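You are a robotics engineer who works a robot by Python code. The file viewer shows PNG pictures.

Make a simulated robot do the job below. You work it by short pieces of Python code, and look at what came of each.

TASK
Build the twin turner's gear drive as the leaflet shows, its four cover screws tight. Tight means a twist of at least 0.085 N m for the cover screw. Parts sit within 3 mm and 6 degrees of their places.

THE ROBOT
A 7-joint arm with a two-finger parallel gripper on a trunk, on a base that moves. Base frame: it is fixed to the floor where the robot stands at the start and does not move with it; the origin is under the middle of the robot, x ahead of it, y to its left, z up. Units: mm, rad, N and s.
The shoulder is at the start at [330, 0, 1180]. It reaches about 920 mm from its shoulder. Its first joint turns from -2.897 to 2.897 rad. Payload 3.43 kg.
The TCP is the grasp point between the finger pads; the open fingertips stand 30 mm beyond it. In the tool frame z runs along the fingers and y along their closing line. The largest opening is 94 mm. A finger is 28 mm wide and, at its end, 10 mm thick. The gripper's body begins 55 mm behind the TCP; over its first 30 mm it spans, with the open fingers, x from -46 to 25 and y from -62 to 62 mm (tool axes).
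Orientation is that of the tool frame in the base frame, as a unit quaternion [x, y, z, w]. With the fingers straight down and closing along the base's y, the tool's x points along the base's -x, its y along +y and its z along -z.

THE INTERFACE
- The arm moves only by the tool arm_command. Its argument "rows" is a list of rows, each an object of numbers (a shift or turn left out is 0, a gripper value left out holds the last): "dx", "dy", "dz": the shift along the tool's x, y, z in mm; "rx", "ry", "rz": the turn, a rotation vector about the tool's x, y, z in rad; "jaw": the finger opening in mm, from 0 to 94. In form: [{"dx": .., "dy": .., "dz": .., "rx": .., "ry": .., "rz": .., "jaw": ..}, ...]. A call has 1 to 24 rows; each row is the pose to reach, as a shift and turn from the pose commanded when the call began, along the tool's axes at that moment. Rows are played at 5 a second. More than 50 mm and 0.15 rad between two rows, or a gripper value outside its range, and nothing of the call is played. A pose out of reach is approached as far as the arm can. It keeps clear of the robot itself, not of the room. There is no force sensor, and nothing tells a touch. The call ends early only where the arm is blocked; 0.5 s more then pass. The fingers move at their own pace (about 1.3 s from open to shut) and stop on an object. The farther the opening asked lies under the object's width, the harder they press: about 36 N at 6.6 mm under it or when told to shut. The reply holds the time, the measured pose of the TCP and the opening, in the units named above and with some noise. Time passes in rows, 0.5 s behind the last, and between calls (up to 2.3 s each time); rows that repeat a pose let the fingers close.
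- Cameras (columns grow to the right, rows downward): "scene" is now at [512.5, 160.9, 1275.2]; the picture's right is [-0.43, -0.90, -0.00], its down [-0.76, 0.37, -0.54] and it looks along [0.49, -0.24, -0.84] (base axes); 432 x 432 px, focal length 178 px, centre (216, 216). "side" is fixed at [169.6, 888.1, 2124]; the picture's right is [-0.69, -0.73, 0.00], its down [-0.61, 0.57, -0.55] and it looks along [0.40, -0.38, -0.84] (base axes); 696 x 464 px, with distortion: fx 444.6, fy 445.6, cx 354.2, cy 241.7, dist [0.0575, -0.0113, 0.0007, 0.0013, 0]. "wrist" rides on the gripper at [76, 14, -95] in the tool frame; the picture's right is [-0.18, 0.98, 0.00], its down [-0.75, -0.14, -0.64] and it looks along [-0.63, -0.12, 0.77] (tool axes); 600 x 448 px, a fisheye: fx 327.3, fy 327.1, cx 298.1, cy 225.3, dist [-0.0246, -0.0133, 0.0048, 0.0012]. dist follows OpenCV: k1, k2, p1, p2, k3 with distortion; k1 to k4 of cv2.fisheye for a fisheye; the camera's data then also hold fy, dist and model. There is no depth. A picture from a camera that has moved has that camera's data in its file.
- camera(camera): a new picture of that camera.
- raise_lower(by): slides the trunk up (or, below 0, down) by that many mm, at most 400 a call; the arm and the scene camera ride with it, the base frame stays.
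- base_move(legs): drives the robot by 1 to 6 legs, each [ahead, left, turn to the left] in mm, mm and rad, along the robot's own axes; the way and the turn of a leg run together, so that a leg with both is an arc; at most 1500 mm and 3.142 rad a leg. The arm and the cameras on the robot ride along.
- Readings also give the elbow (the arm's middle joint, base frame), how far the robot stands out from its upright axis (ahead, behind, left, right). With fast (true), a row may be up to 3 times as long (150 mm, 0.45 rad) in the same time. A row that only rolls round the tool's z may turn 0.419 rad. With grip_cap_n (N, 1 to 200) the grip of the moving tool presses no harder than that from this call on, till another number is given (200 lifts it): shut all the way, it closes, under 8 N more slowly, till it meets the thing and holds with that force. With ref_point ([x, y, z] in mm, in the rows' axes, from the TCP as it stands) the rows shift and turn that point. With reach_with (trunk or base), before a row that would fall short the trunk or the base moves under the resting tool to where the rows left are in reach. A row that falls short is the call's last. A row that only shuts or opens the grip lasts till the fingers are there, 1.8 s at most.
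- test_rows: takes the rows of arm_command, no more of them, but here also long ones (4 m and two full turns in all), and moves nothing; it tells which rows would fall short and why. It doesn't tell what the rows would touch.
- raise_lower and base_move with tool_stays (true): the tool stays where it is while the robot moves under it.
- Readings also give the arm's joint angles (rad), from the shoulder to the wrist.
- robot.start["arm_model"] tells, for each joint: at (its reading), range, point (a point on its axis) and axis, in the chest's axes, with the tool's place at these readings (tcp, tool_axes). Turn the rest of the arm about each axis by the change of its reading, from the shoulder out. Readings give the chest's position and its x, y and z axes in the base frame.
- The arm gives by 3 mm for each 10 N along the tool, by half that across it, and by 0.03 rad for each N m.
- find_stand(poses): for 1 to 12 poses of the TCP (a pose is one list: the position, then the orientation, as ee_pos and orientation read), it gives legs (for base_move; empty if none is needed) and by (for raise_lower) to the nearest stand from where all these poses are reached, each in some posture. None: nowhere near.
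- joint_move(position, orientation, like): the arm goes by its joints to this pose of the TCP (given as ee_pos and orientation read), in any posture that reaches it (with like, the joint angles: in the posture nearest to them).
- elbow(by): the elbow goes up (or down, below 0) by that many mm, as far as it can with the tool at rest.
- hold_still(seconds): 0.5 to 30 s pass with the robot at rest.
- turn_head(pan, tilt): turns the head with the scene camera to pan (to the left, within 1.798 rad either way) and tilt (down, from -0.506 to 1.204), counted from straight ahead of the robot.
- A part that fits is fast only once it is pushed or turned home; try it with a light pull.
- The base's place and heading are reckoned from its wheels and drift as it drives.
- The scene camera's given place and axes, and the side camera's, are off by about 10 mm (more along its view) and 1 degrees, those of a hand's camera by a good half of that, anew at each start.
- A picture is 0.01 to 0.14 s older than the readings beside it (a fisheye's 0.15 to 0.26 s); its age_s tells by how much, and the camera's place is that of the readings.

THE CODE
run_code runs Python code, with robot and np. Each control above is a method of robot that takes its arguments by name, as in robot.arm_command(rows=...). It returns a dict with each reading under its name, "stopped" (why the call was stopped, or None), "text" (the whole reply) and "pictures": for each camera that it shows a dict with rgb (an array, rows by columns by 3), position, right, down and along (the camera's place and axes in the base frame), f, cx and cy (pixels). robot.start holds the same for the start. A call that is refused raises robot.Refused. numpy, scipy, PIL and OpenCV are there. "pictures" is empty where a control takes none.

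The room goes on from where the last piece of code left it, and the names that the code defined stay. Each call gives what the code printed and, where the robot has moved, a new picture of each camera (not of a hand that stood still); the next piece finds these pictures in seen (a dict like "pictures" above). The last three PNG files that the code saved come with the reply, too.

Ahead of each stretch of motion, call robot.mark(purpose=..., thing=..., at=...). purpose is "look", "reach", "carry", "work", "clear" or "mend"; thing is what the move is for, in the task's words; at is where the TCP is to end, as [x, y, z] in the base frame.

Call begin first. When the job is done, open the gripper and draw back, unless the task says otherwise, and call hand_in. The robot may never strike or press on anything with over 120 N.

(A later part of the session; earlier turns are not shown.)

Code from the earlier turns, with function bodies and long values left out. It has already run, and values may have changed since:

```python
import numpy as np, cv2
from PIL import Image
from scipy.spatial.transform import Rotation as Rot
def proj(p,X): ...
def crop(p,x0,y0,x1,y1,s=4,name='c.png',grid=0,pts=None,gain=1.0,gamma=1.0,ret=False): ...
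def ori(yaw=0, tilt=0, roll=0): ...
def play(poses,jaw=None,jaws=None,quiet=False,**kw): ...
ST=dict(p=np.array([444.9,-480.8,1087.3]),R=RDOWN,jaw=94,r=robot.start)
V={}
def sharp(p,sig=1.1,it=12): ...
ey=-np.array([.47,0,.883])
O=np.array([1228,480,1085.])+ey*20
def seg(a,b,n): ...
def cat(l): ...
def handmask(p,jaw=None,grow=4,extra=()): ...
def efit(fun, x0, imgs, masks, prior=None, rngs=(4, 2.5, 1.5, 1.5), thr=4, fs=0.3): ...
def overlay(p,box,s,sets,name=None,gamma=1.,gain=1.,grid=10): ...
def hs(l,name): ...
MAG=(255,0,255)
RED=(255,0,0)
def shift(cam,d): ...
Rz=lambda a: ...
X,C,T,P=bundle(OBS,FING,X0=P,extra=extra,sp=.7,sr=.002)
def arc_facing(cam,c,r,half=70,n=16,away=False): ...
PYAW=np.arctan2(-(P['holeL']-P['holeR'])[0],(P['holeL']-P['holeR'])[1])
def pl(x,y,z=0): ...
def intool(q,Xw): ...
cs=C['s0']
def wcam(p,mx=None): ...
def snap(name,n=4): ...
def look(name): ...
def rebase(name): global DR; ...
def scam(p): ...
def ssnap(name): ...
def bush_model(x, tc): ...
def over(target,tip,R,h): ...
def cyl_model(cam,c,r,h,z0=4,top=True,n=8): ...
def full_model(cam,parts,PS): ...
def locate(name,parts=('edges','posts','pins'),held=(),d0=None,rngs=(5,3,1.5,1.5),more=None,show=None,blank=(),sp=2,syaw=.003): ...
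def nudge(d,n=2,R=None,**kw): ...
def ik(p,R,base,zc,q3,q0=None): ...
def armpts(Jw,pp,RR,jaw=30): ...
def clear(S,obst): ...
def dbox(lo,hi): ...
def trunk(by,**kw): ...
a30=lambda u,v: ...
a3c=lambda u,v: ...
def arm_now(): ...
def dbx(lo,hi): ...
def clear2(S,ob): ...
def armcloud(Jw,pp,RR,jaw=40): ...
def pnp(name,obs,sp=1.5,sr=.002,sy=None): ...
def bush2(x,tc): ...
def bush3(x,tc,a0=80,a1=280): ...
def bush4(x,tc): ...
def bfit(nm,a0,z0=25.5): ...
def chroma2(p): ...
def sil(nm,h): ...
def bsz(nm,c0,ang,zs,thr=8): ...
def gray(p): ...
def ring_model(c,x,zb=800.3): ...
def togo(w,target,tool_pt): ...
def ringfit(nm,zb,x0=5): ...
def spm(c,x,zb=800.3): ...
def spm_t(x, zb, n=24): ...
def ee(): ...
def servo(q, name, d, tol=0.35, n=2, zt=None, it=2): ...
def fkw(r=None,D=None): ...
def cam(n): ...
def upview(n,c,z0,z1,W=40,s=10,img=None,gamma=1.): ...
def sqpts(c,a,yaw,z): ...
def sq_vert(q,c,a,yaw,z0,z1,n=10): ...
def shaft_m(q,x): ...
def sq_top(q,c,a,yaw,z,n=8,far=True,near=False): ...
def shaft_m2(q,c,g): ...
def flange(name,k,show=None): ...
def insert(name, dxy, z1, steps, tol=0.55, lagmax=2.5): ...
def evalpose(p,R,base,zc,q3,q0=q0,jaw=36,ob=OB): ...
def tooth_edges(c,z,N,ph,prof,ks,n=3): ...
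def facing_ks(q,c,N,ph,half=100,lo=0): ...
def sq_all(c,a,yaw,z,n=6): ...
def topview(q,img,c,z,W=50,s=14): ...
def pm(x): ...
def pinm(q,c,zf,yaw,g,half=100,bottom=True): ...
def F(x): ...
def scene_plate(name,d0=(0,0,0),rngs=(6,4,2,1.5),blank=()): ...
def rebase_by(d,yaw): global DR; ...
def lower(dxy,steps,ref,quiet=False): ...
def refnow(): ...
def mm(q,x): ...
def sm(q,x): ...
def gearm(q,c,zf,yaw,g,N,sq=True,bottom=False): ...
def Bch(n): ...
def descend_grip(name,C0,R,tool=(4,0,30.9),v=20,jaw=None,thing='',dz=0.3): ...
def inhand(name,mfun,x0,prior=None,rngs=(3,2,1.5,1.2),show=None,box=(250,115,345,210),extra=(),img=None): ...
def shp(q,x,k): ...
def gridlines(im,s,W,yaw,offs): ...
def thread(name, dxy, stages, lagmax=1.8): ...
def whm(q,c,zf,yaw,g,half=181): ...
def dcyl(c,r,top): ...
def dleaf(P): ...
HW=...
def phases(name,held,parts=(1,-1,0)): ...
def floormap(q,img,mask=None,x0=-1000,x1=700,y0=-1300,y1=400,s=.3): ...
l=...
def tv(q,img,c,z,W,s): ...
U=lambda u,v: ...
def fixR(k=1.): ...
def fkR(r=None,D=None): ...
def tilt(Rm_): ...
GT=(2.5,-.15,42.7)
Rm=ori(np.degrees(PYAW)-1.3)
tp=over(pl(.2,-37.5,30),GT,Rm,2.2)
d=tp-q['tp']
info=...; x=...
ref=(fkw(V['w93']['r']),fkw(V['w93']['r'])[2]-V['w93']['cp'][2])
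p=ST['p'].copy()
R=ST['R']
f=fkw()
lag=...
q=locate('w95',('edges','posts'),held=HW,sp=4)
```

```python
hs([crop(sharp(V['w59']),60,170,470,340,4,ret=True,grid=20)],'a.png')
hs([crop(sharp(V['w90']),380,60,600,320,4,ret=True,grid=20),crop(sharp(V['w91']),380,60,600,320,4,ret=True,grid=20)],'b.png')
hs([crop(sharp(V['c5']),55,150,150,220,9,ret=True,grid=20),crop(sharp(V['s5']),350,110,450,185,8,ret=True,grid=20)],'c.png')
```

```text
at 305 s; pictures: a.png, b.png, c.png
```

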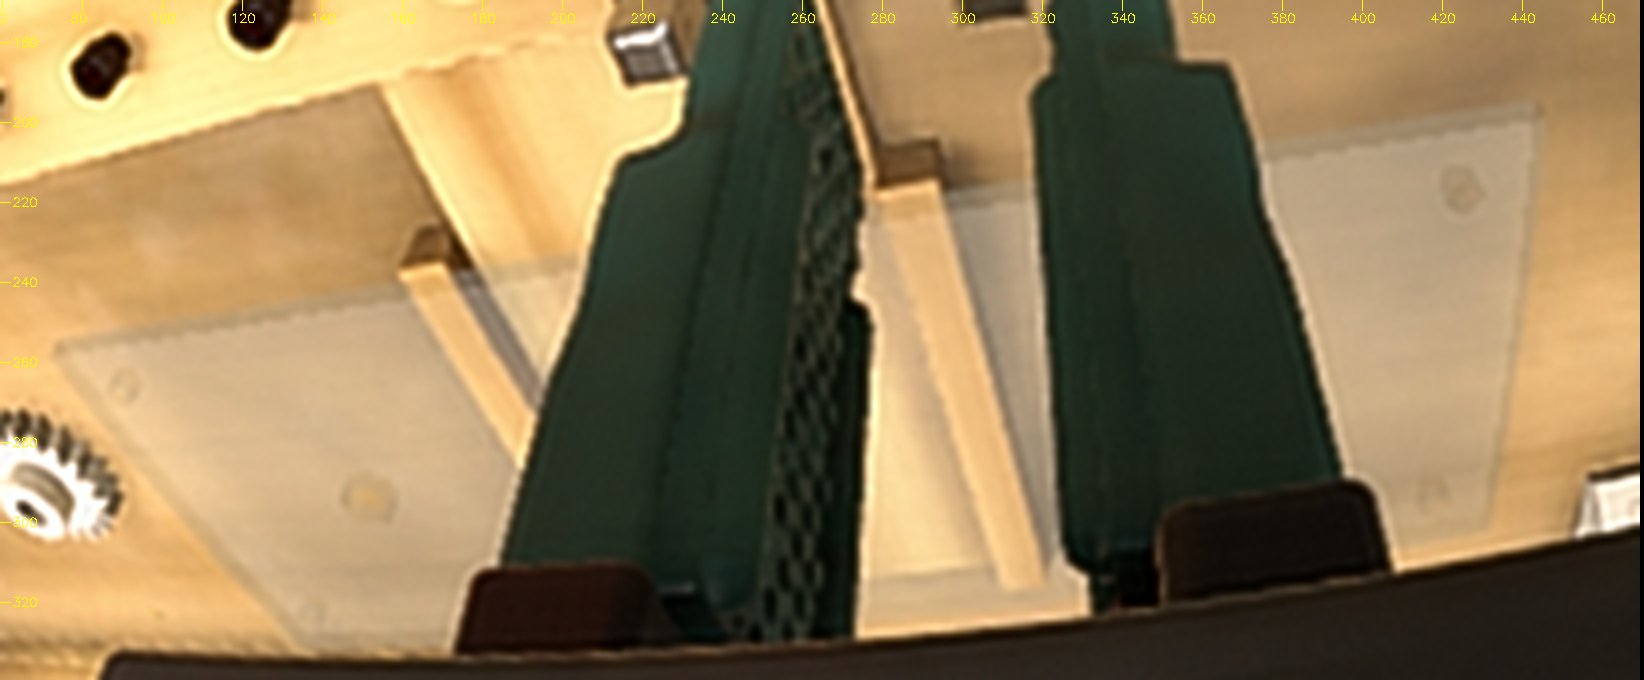

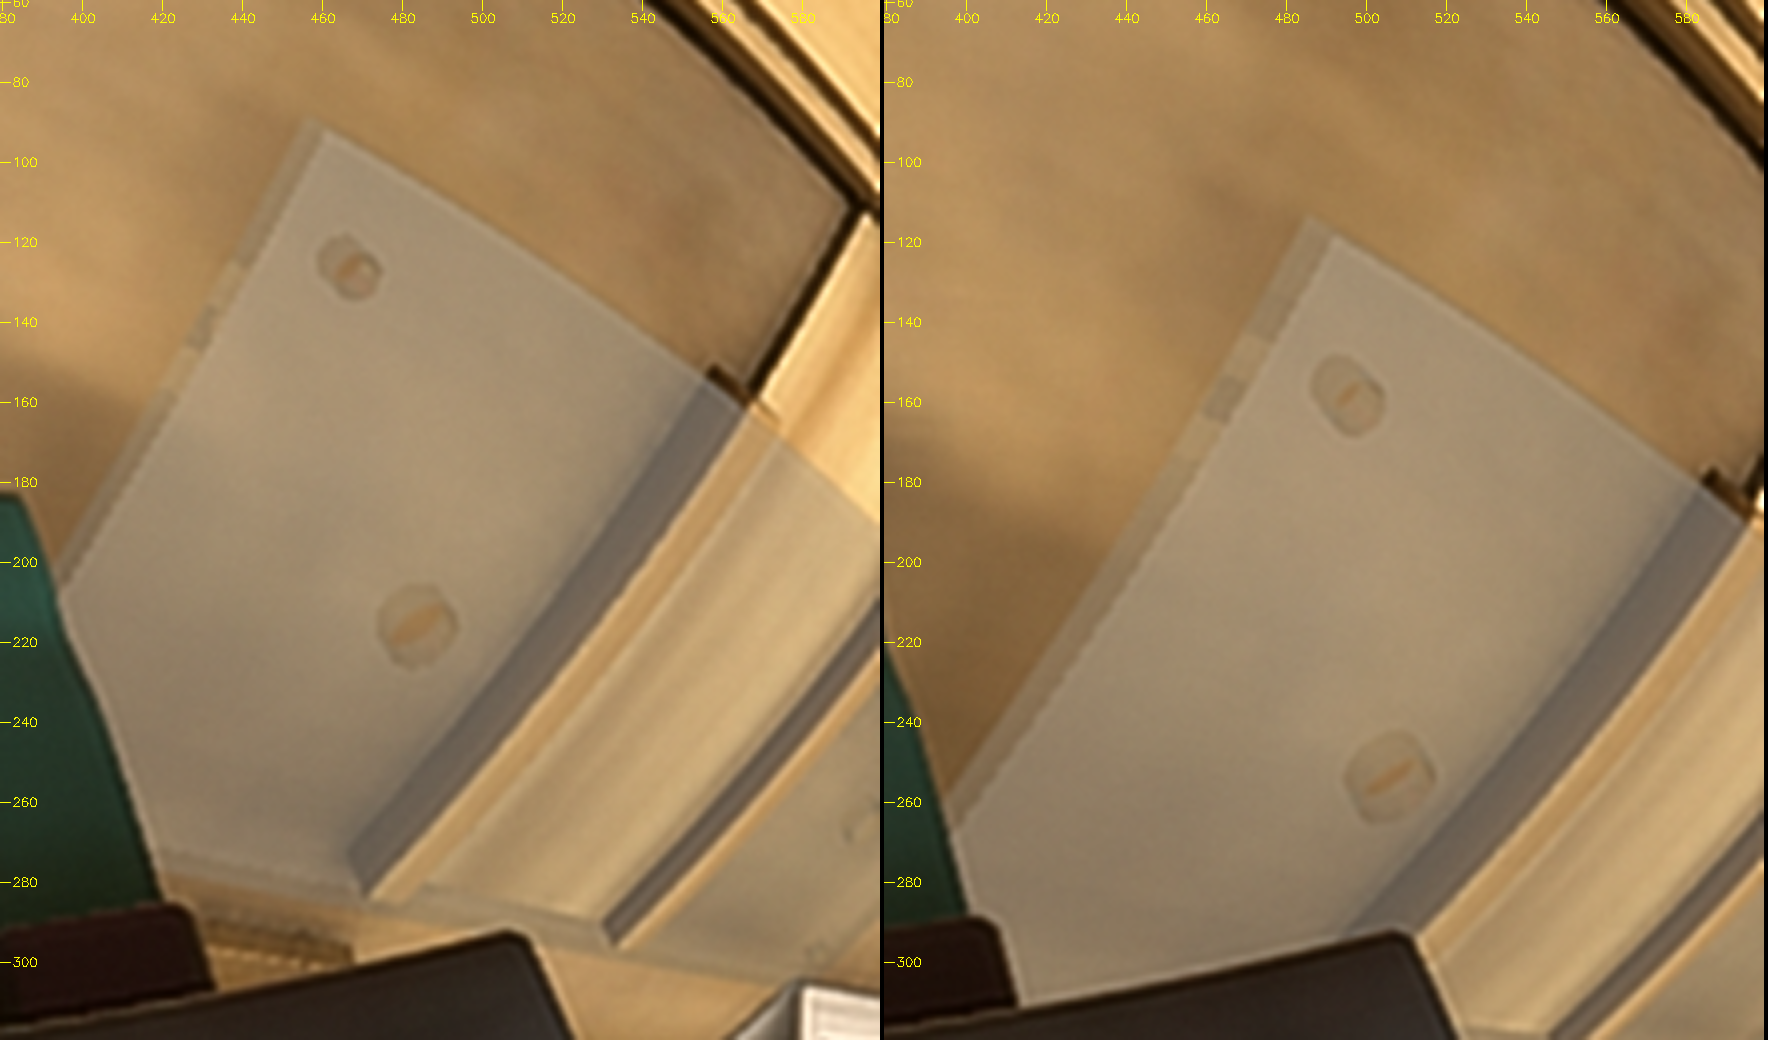

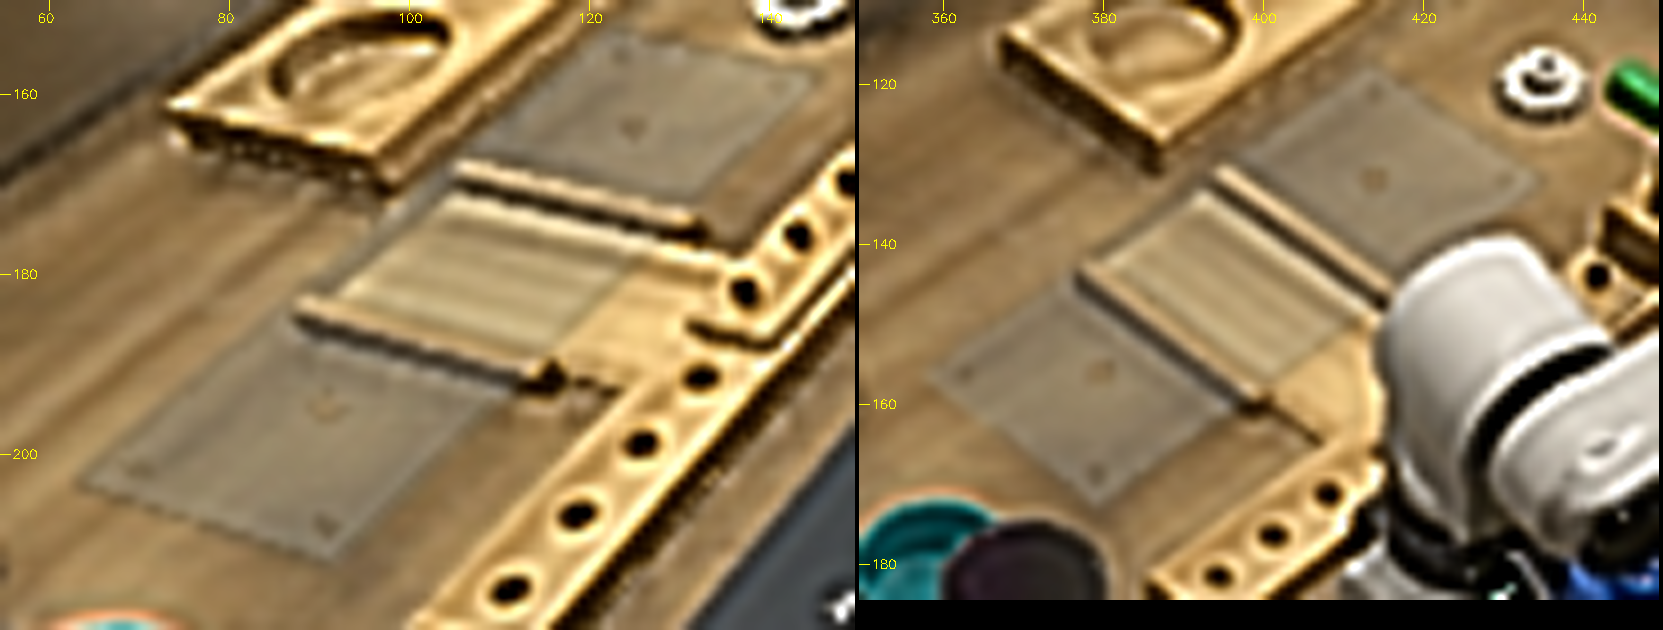

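```python
def tv2(q,img,c,z,Wx,Wy,s,mask=None):
    xs=c[0]+Wx/2-(np.arange(int(Wx*s))+.5)/s; ys=c[1]+Wy/2-(np.arange(int(Wy*s))+.5)/s; Y,X=np.meshgrid(ys,xs)
    uv=proj(q,np.stack([X,Y,0*X+z],-1).reshape(-1,3)).reshape(*X.shape,2).astype(np.float32); a=cv2.remap(img,uv[...,0],uv[...,1],cv2.INTER_CUBIC)
    for k in range(-20,21):
        Xg=round(c[0]/20)*20+k*20; Yg=round(c[1]/20)*20+k*20; i=int((c[0]+Wx/2-Xg)*s); j=int((c[1]+Wy/2-Yg)*s)
        if 0<i<a.shape[0]: cv2.line(a,(0,i),(10,i),RED,1); cv2.putText(a,str(Xg),(12,i+4),0,.4,RED,1)
        if 0<j<a.shape[1]: cv2.line(a,(j,0),(j,10),RED,1); cv2.putText(a,str(Yg),(j-14,22),0,.4,RED,1)
    return a
l=[tv2(q_,sharp(V[n]),(1035,-153),816,190,380,2.6) for n,q_ in (('w59',wcam(V['w59'])),('w90',wcam(V['w90'])),('w3',C['w3']),('w1',C['w1']),('c0',C['c0']),('s5',cs))]
Image.fromarray(np.vstack([np.hstack(l[:2]),np.hstack(l[2:4]),np.hstack(l[4:])])).save('a.png')
A=np.array([1120,470,800.]); ex=np.array([0,-1.,0]); ey=np.array([-110,0,-285.]); ey/=np.linalg.norm(ey); O=np.array([1230,480,1085.])
best=[]
for n in V:
    if n[0]!='w': continue
    try: q_=cam(n)
    except: continue
    P7=O+ex*250+ey*170; uv=proj(q_,P7)[0]
    if 0<uv[0]<600 and 0<uv[1]<448 and not handmask(V[n])[int(uv[1]),int(uv[0])]: best.append((round(np.linalg.norm(P7-q_['position'])),n,uv.round().tolist()))
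print(sorted(best)[:10])
```

```text
Traceback (most recent call last):
  File "code178", line 9, in <module>
    l=[tv2(q_,sharp(V[n]),(1035,-153),816,190,380,2.6) for n,q_ in (('w59',wcam(V['w59'])),('w90',wcam(V['w90'])),('w3',C['w3']),('w1',C['w1']),('c0',C['c0']),('s5',cs))]
              ~~~~~^^^^^^
  File "code9", line 8, in sharp
    im=p['f32'].astype(np.float32)+1; est=im.copy(); g=lambda a: cv2.GaussianBlur(a,(0,0),sig)
       ~^^^^^^^
KeyError: 'f32'
at 305 s; pictures: none, as the robot has not moved
```

```python
l=[tv2(q_,sharp(V[n]),(1035,-153),816,190,380,2.6) for n,q_ in (('w59',wcam(V['w59'])),('w90',wcam(V['w90'])),('w3',C['w3']),('w1',C['w1']),('c5',scam(V['c5'])),('s5',cs))]
Image.fromarray(np.vstack([np.hstack(l[:2]),np.hstack(l[2:4]),np.hstack(l[4:])])).save('a.png')
ex=np.array([0,-1.,0]); ey=np.array([-110,0,-285.]); ey/=np.linalg.norm(ey); O=np.array([1230,480,1085.])
best=[]
for n in V:
    if n[0]!='w': continue
    try: q_=cam(n)
    except: continue
    P7=O+ex*250+ey*170; uv=proj(q_,P7)[0]
    if 0<uv[0]<600 and 0<uv[1]<448 and not handmask(V[n])[int(uv[1]),int(uv[0])]: best.append((round(np.linalg.norm(P7-q_['position'])),n,uv.round().tolist()))
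print(sorted(best)[:10])
```

```text
[(214, 'w76', [25.0, 354.0]), (357, 'w2', [280.0, 130.0]), (390, 'w4b', [563.0, 423.0]), (560, 'w24', [529.0, 312.0]), (629, 'w38', [511.0, 276.0]), (629, 'w39', [511.0, 276.0]), (629, 'w40', [511.0, 274.0]), (629, 'w41', [511.0, 276.0]), (631, 'w37', [510.0, 275.0]), (632, 'w47', [506.0, 245.0])]
at 305 s; pictures: a.png
```

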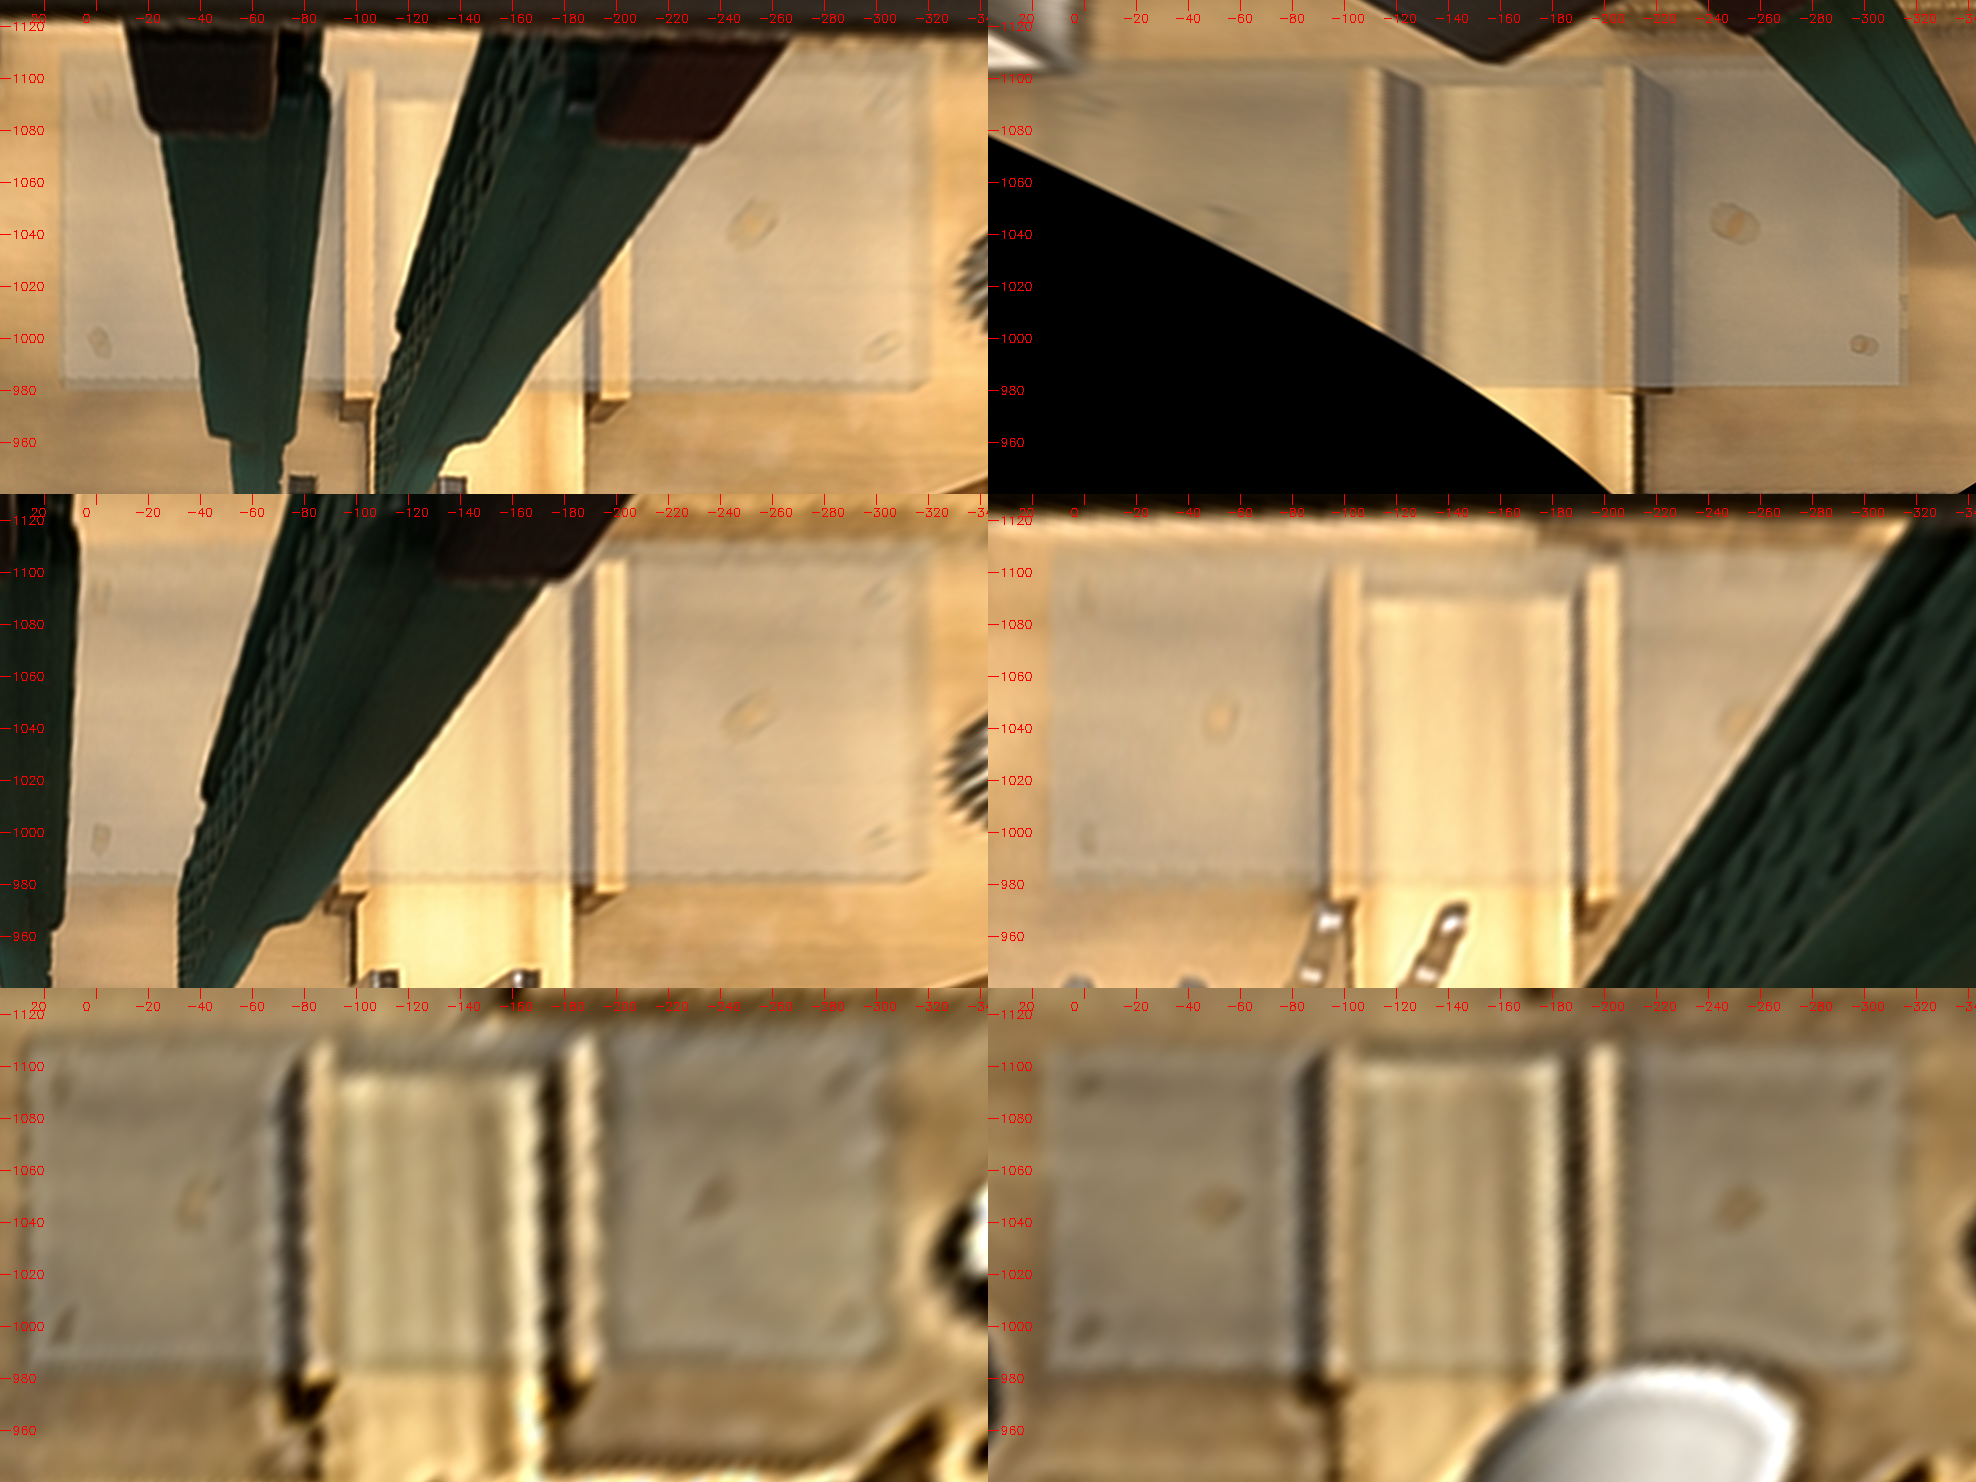

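```python
q_=cam('w2'); im=sharp(V['w2'])
def leafview(q_,im,u0,u1,v0,v1,s):
    us=u0+(np.arange(int((u1-u0)*s))+.5)/s; vs=v0+(np.arange(int((v1-v0)*s))+.5)/s; Ug,Vg=np.meshgrid(us,vs)
    P=O+Ug[...,None]*ex+Vg[...,None]*ey; uv=proj(q_,P.reshape(-1,3)).reshape(*Ug.shape,2).astype(np.float32); return cv2.remap(im,uv[...,0],uv[...,1],cv2.INTER_CUBIC)
Image.fromarray(leafview(q_,im,0,450,-10,320,4)).save('a.png')
Image.fromarray(leafview(wcam(V['w76']),sharp(V['w76']),90,450,110,320,5)).save('b.png')
Image.fromarray(leafview(wcam(V['w84']),sharp(V['w84']),90,450,110,320,5)).save('c.png')
```

```text
at 305 s; pictures: a.png, b.png, c.png
```

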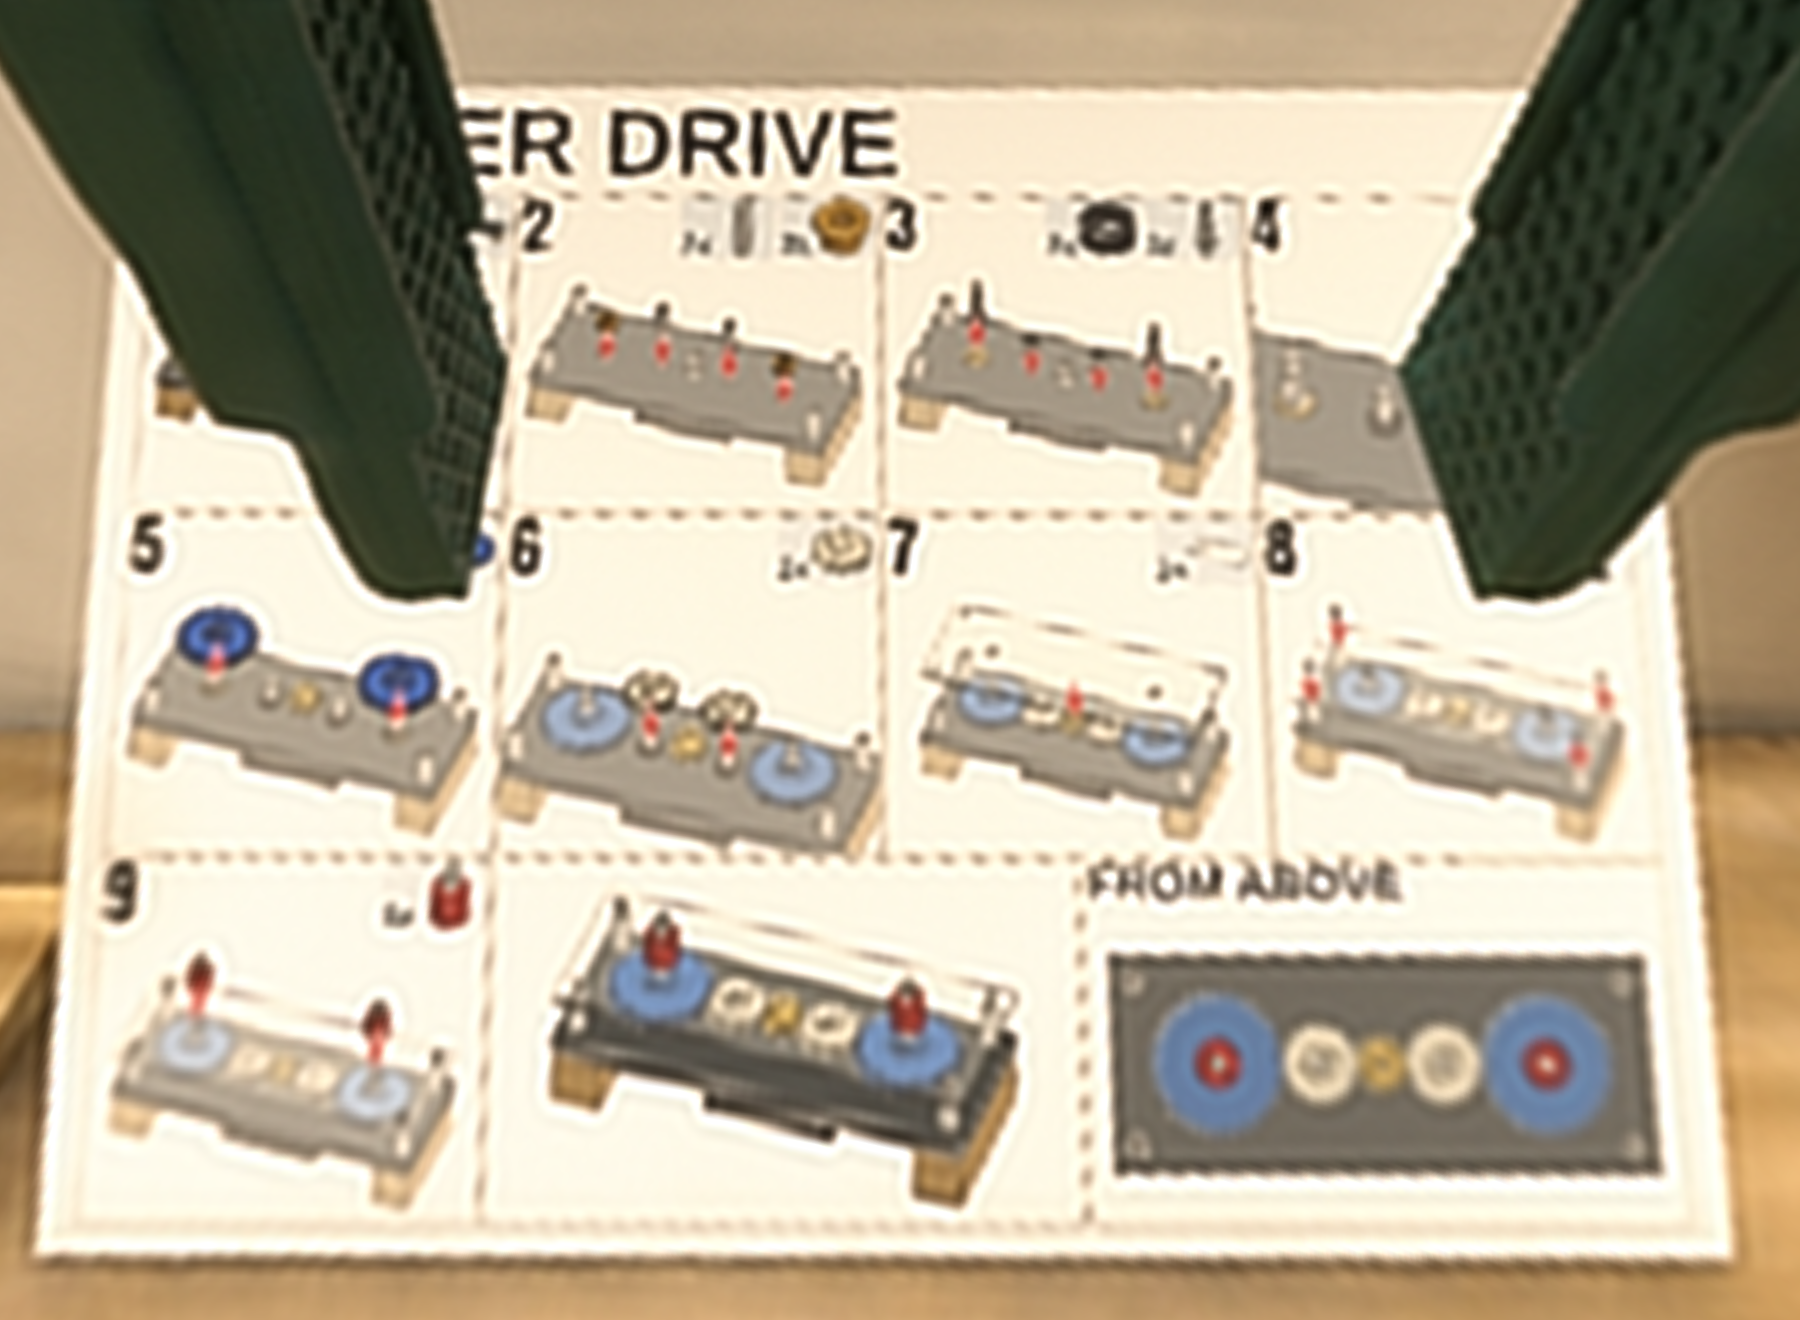

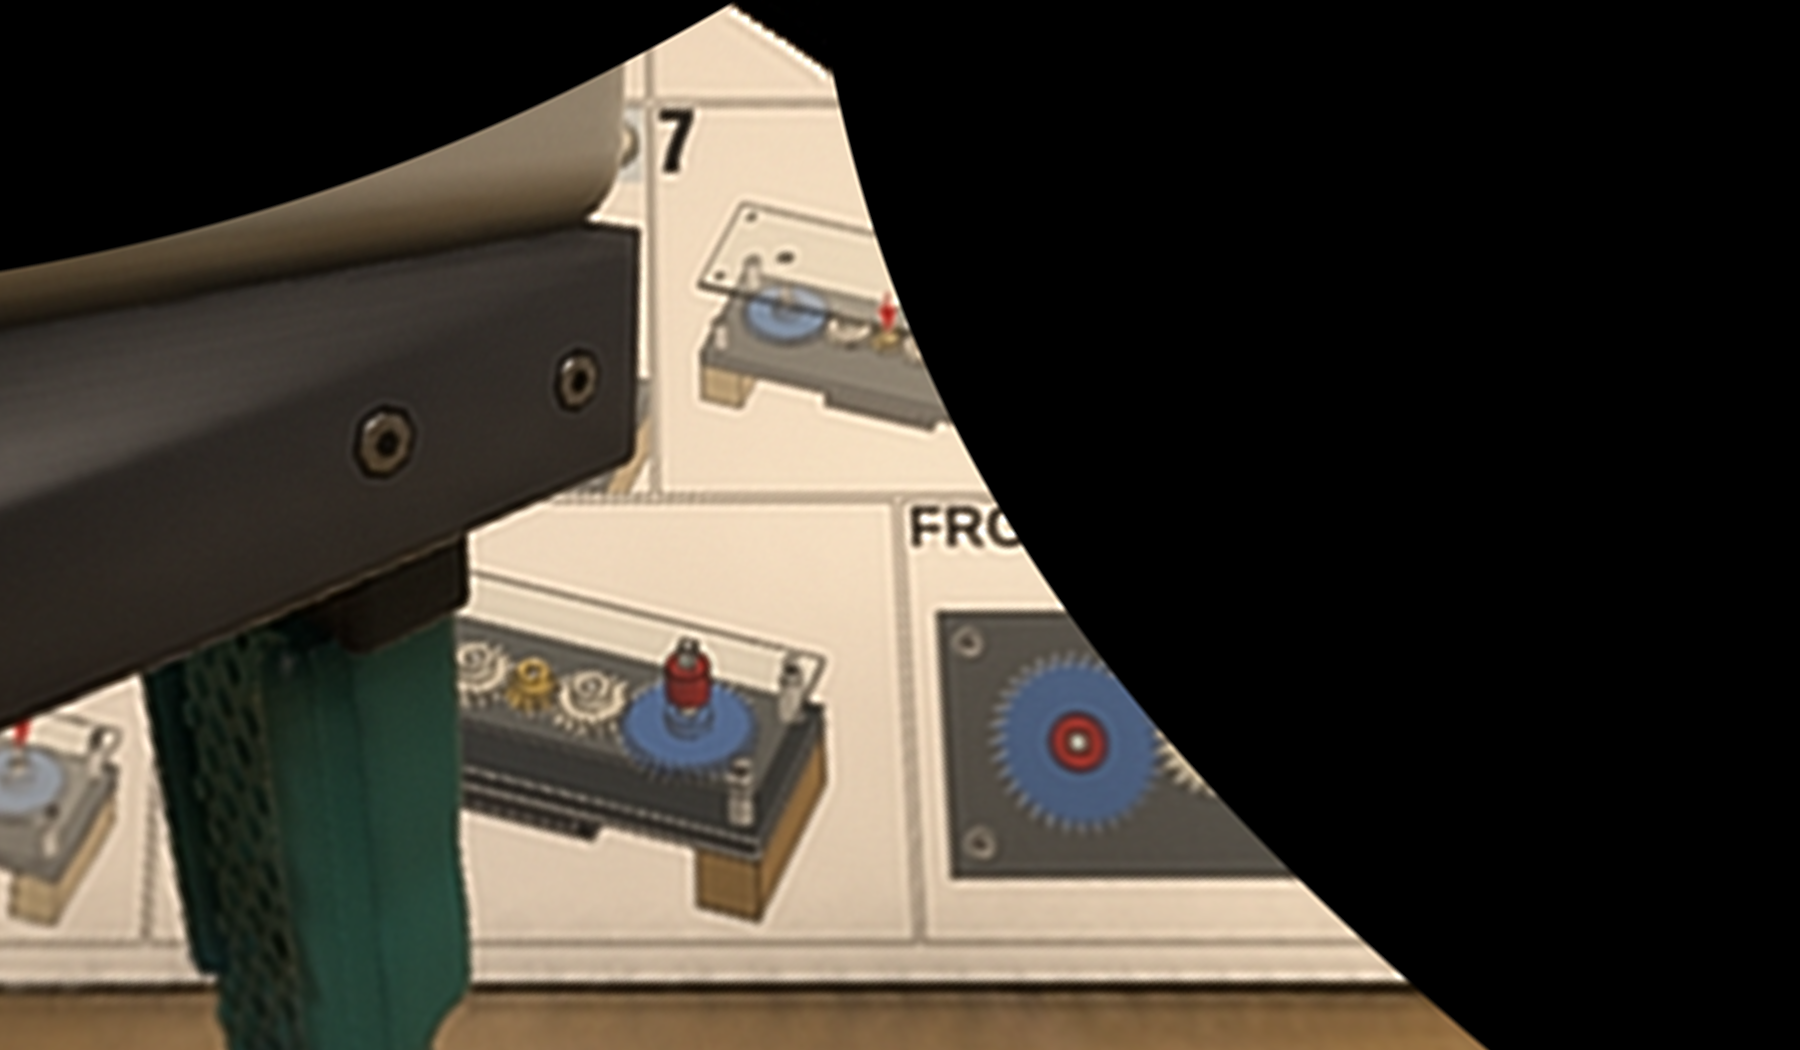

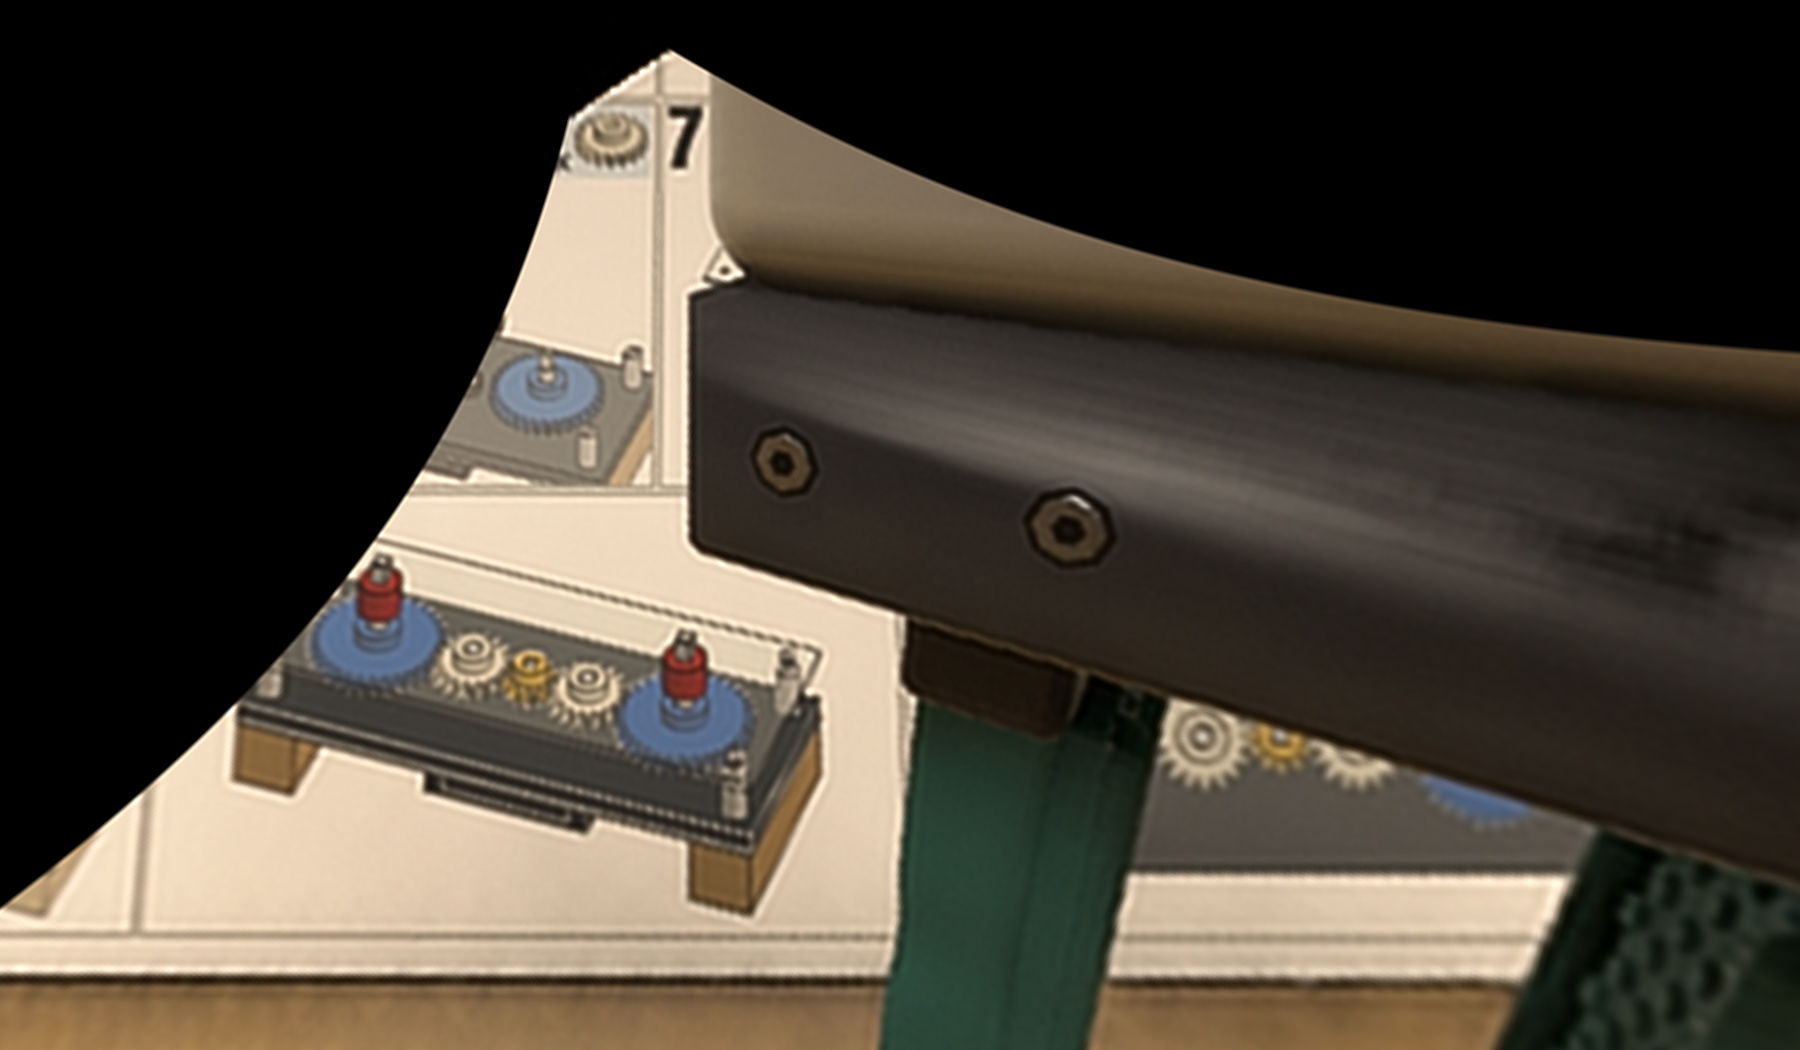

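```python
q59=shift(wcam(V['w59']),np.r_[.65,-.11,-1.0,0,0,0]); q90=wcam(V['w90']); q91=wcam(V['w91']); q3=C['w3']
CV=dict(w59=q59,w3=q3,w90=q90,w60=shift(wcam(V['w60']),np.r_[.7,-.2,.2,0,0,0]),w65=wcam(V['w65']))
def covm(q,x,parts):
    cx,cy,yaw,zt,th,W,L,xr0,xr1,yr,wr,zb=x[:12]; R_=Rz(yaw); P=lambda a,b,z:np.array([cx,cy,0])+R_@[a,b,0]+[0,0,z]; zr=zt-th; out=[]
    if 'near' in parts: out+=[seg(P(-W,s*65,z),P(-W,s*(L-4),z),16) for s in(-1,1) for z in (zt,zr)]
    if 'neart' in parts: out+=[seg(P(-W,-65,zt),P(-W,-(L-4),zt),16)]
    if 'far' in parts: out+=[seg(P(W,s*65,zt),P(W,s*(L-4),zt),12) for s in(-1,1)]
    if 'left' in parts: out+=[seg(P(-W+4,L,zt),P(W-4,L,zt),16)]
    if 'rightfar' in parts: out+=[seg(P(-W+4,-L,zt),P(W-4,-L,zt),16)]
    if 'rightnear' in parts: out+=[seg(P(-W+4,-L,z),P(W-4,-L,z),16) for z in (zt,zr)]
    for s in(-1,1):
        out+=[seg(P(xr0+3,s*yr+k*wr,zr),P(xr1-3,s*yr+k*wr,zr),12) for k in(-1,1)]
        out+=[seg(P(xx,s*yr-wr*.7,zr),P(xx,s*yr+wr*.7,zr),4) for xx in (xr0,xr1)]
        if 'foot' in parts: out+=[seg(P(xr0,s*yr-wr*.6,zb),P(xr0,s*yr+wr*.6,zb),4)]
    return cat(out)
PT_={'w59':('near','far','left','rightfar','foot'),'w3':('near','far','rightfar','foot'),'w90':('neart','rightnear'),'w60':('near','left','foot'),'w65':('near','left','foot')}
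ns=list(CV)
def F(x): return [(shift(CV[n],np.r_[x[12+3*i:15+3*i],0,0,0]),*covm(CV[n],x,PT_[n])) for i,n in enumerate(ns)]
x0=np.r_[1044,-151,-.005,818.5,4.5,62.5,165,-66,63,49.5,5.8,800,np.zeros(15)]; sg=np.r_[.7,.7,.7,.5,.5,.5,3,3,.7,.7,.7,.7,1,1,1]
x,info=efit(F,x0,[V[n]['f32'] for n in ns],[handmask(V[n]) for n in ns],rngs=(2.5,2,1.5,1.2),thr=2,prior=lambda x:np.r_[x[12:]/sg,(x[5]-62.5)/.5,(x[6]-165)/.5])
print(x[:12],round(x[2],4),info['n'],info['med'],info['sd'][:12]); print(x[12:].reshape(-1,3)); XC=x; f=F(x)
overlay(sharp(V['w59']),(60,180,460,340),4,[(proj(f[0][0],f[0][1]),MAG)],'a.png',grid=20)
overlay(sharp(V['w90']),(385,80,600,310),5,[(proj(f[2][0],f[2][1]),MAG)],'b.png',grid=20);
```

```text
[1045.24 -151.68   -0.    818.04    5.89   62.96  164.89  -66.21   63.62   49.9     5.78  799.54] -0.0025 [126, 119, 86, 82, 65] [0.15, 0.23, 0.13, 0.15, 0.18] [0.62 0.45 0.   0.51 0.06 0.2  0.43 0.21 0.29 0.14 0.04 0.56]
[[ 0.13  0.36 -0.13]
 [-0.11 -0.14 -0.53]
 [ 0.36 -2.54  1.02]
 [ 0.17  0.2   0.48]
 [-0.21 -0.31 -0.66]]
at 305 s; pictures: a.png, b.png
```

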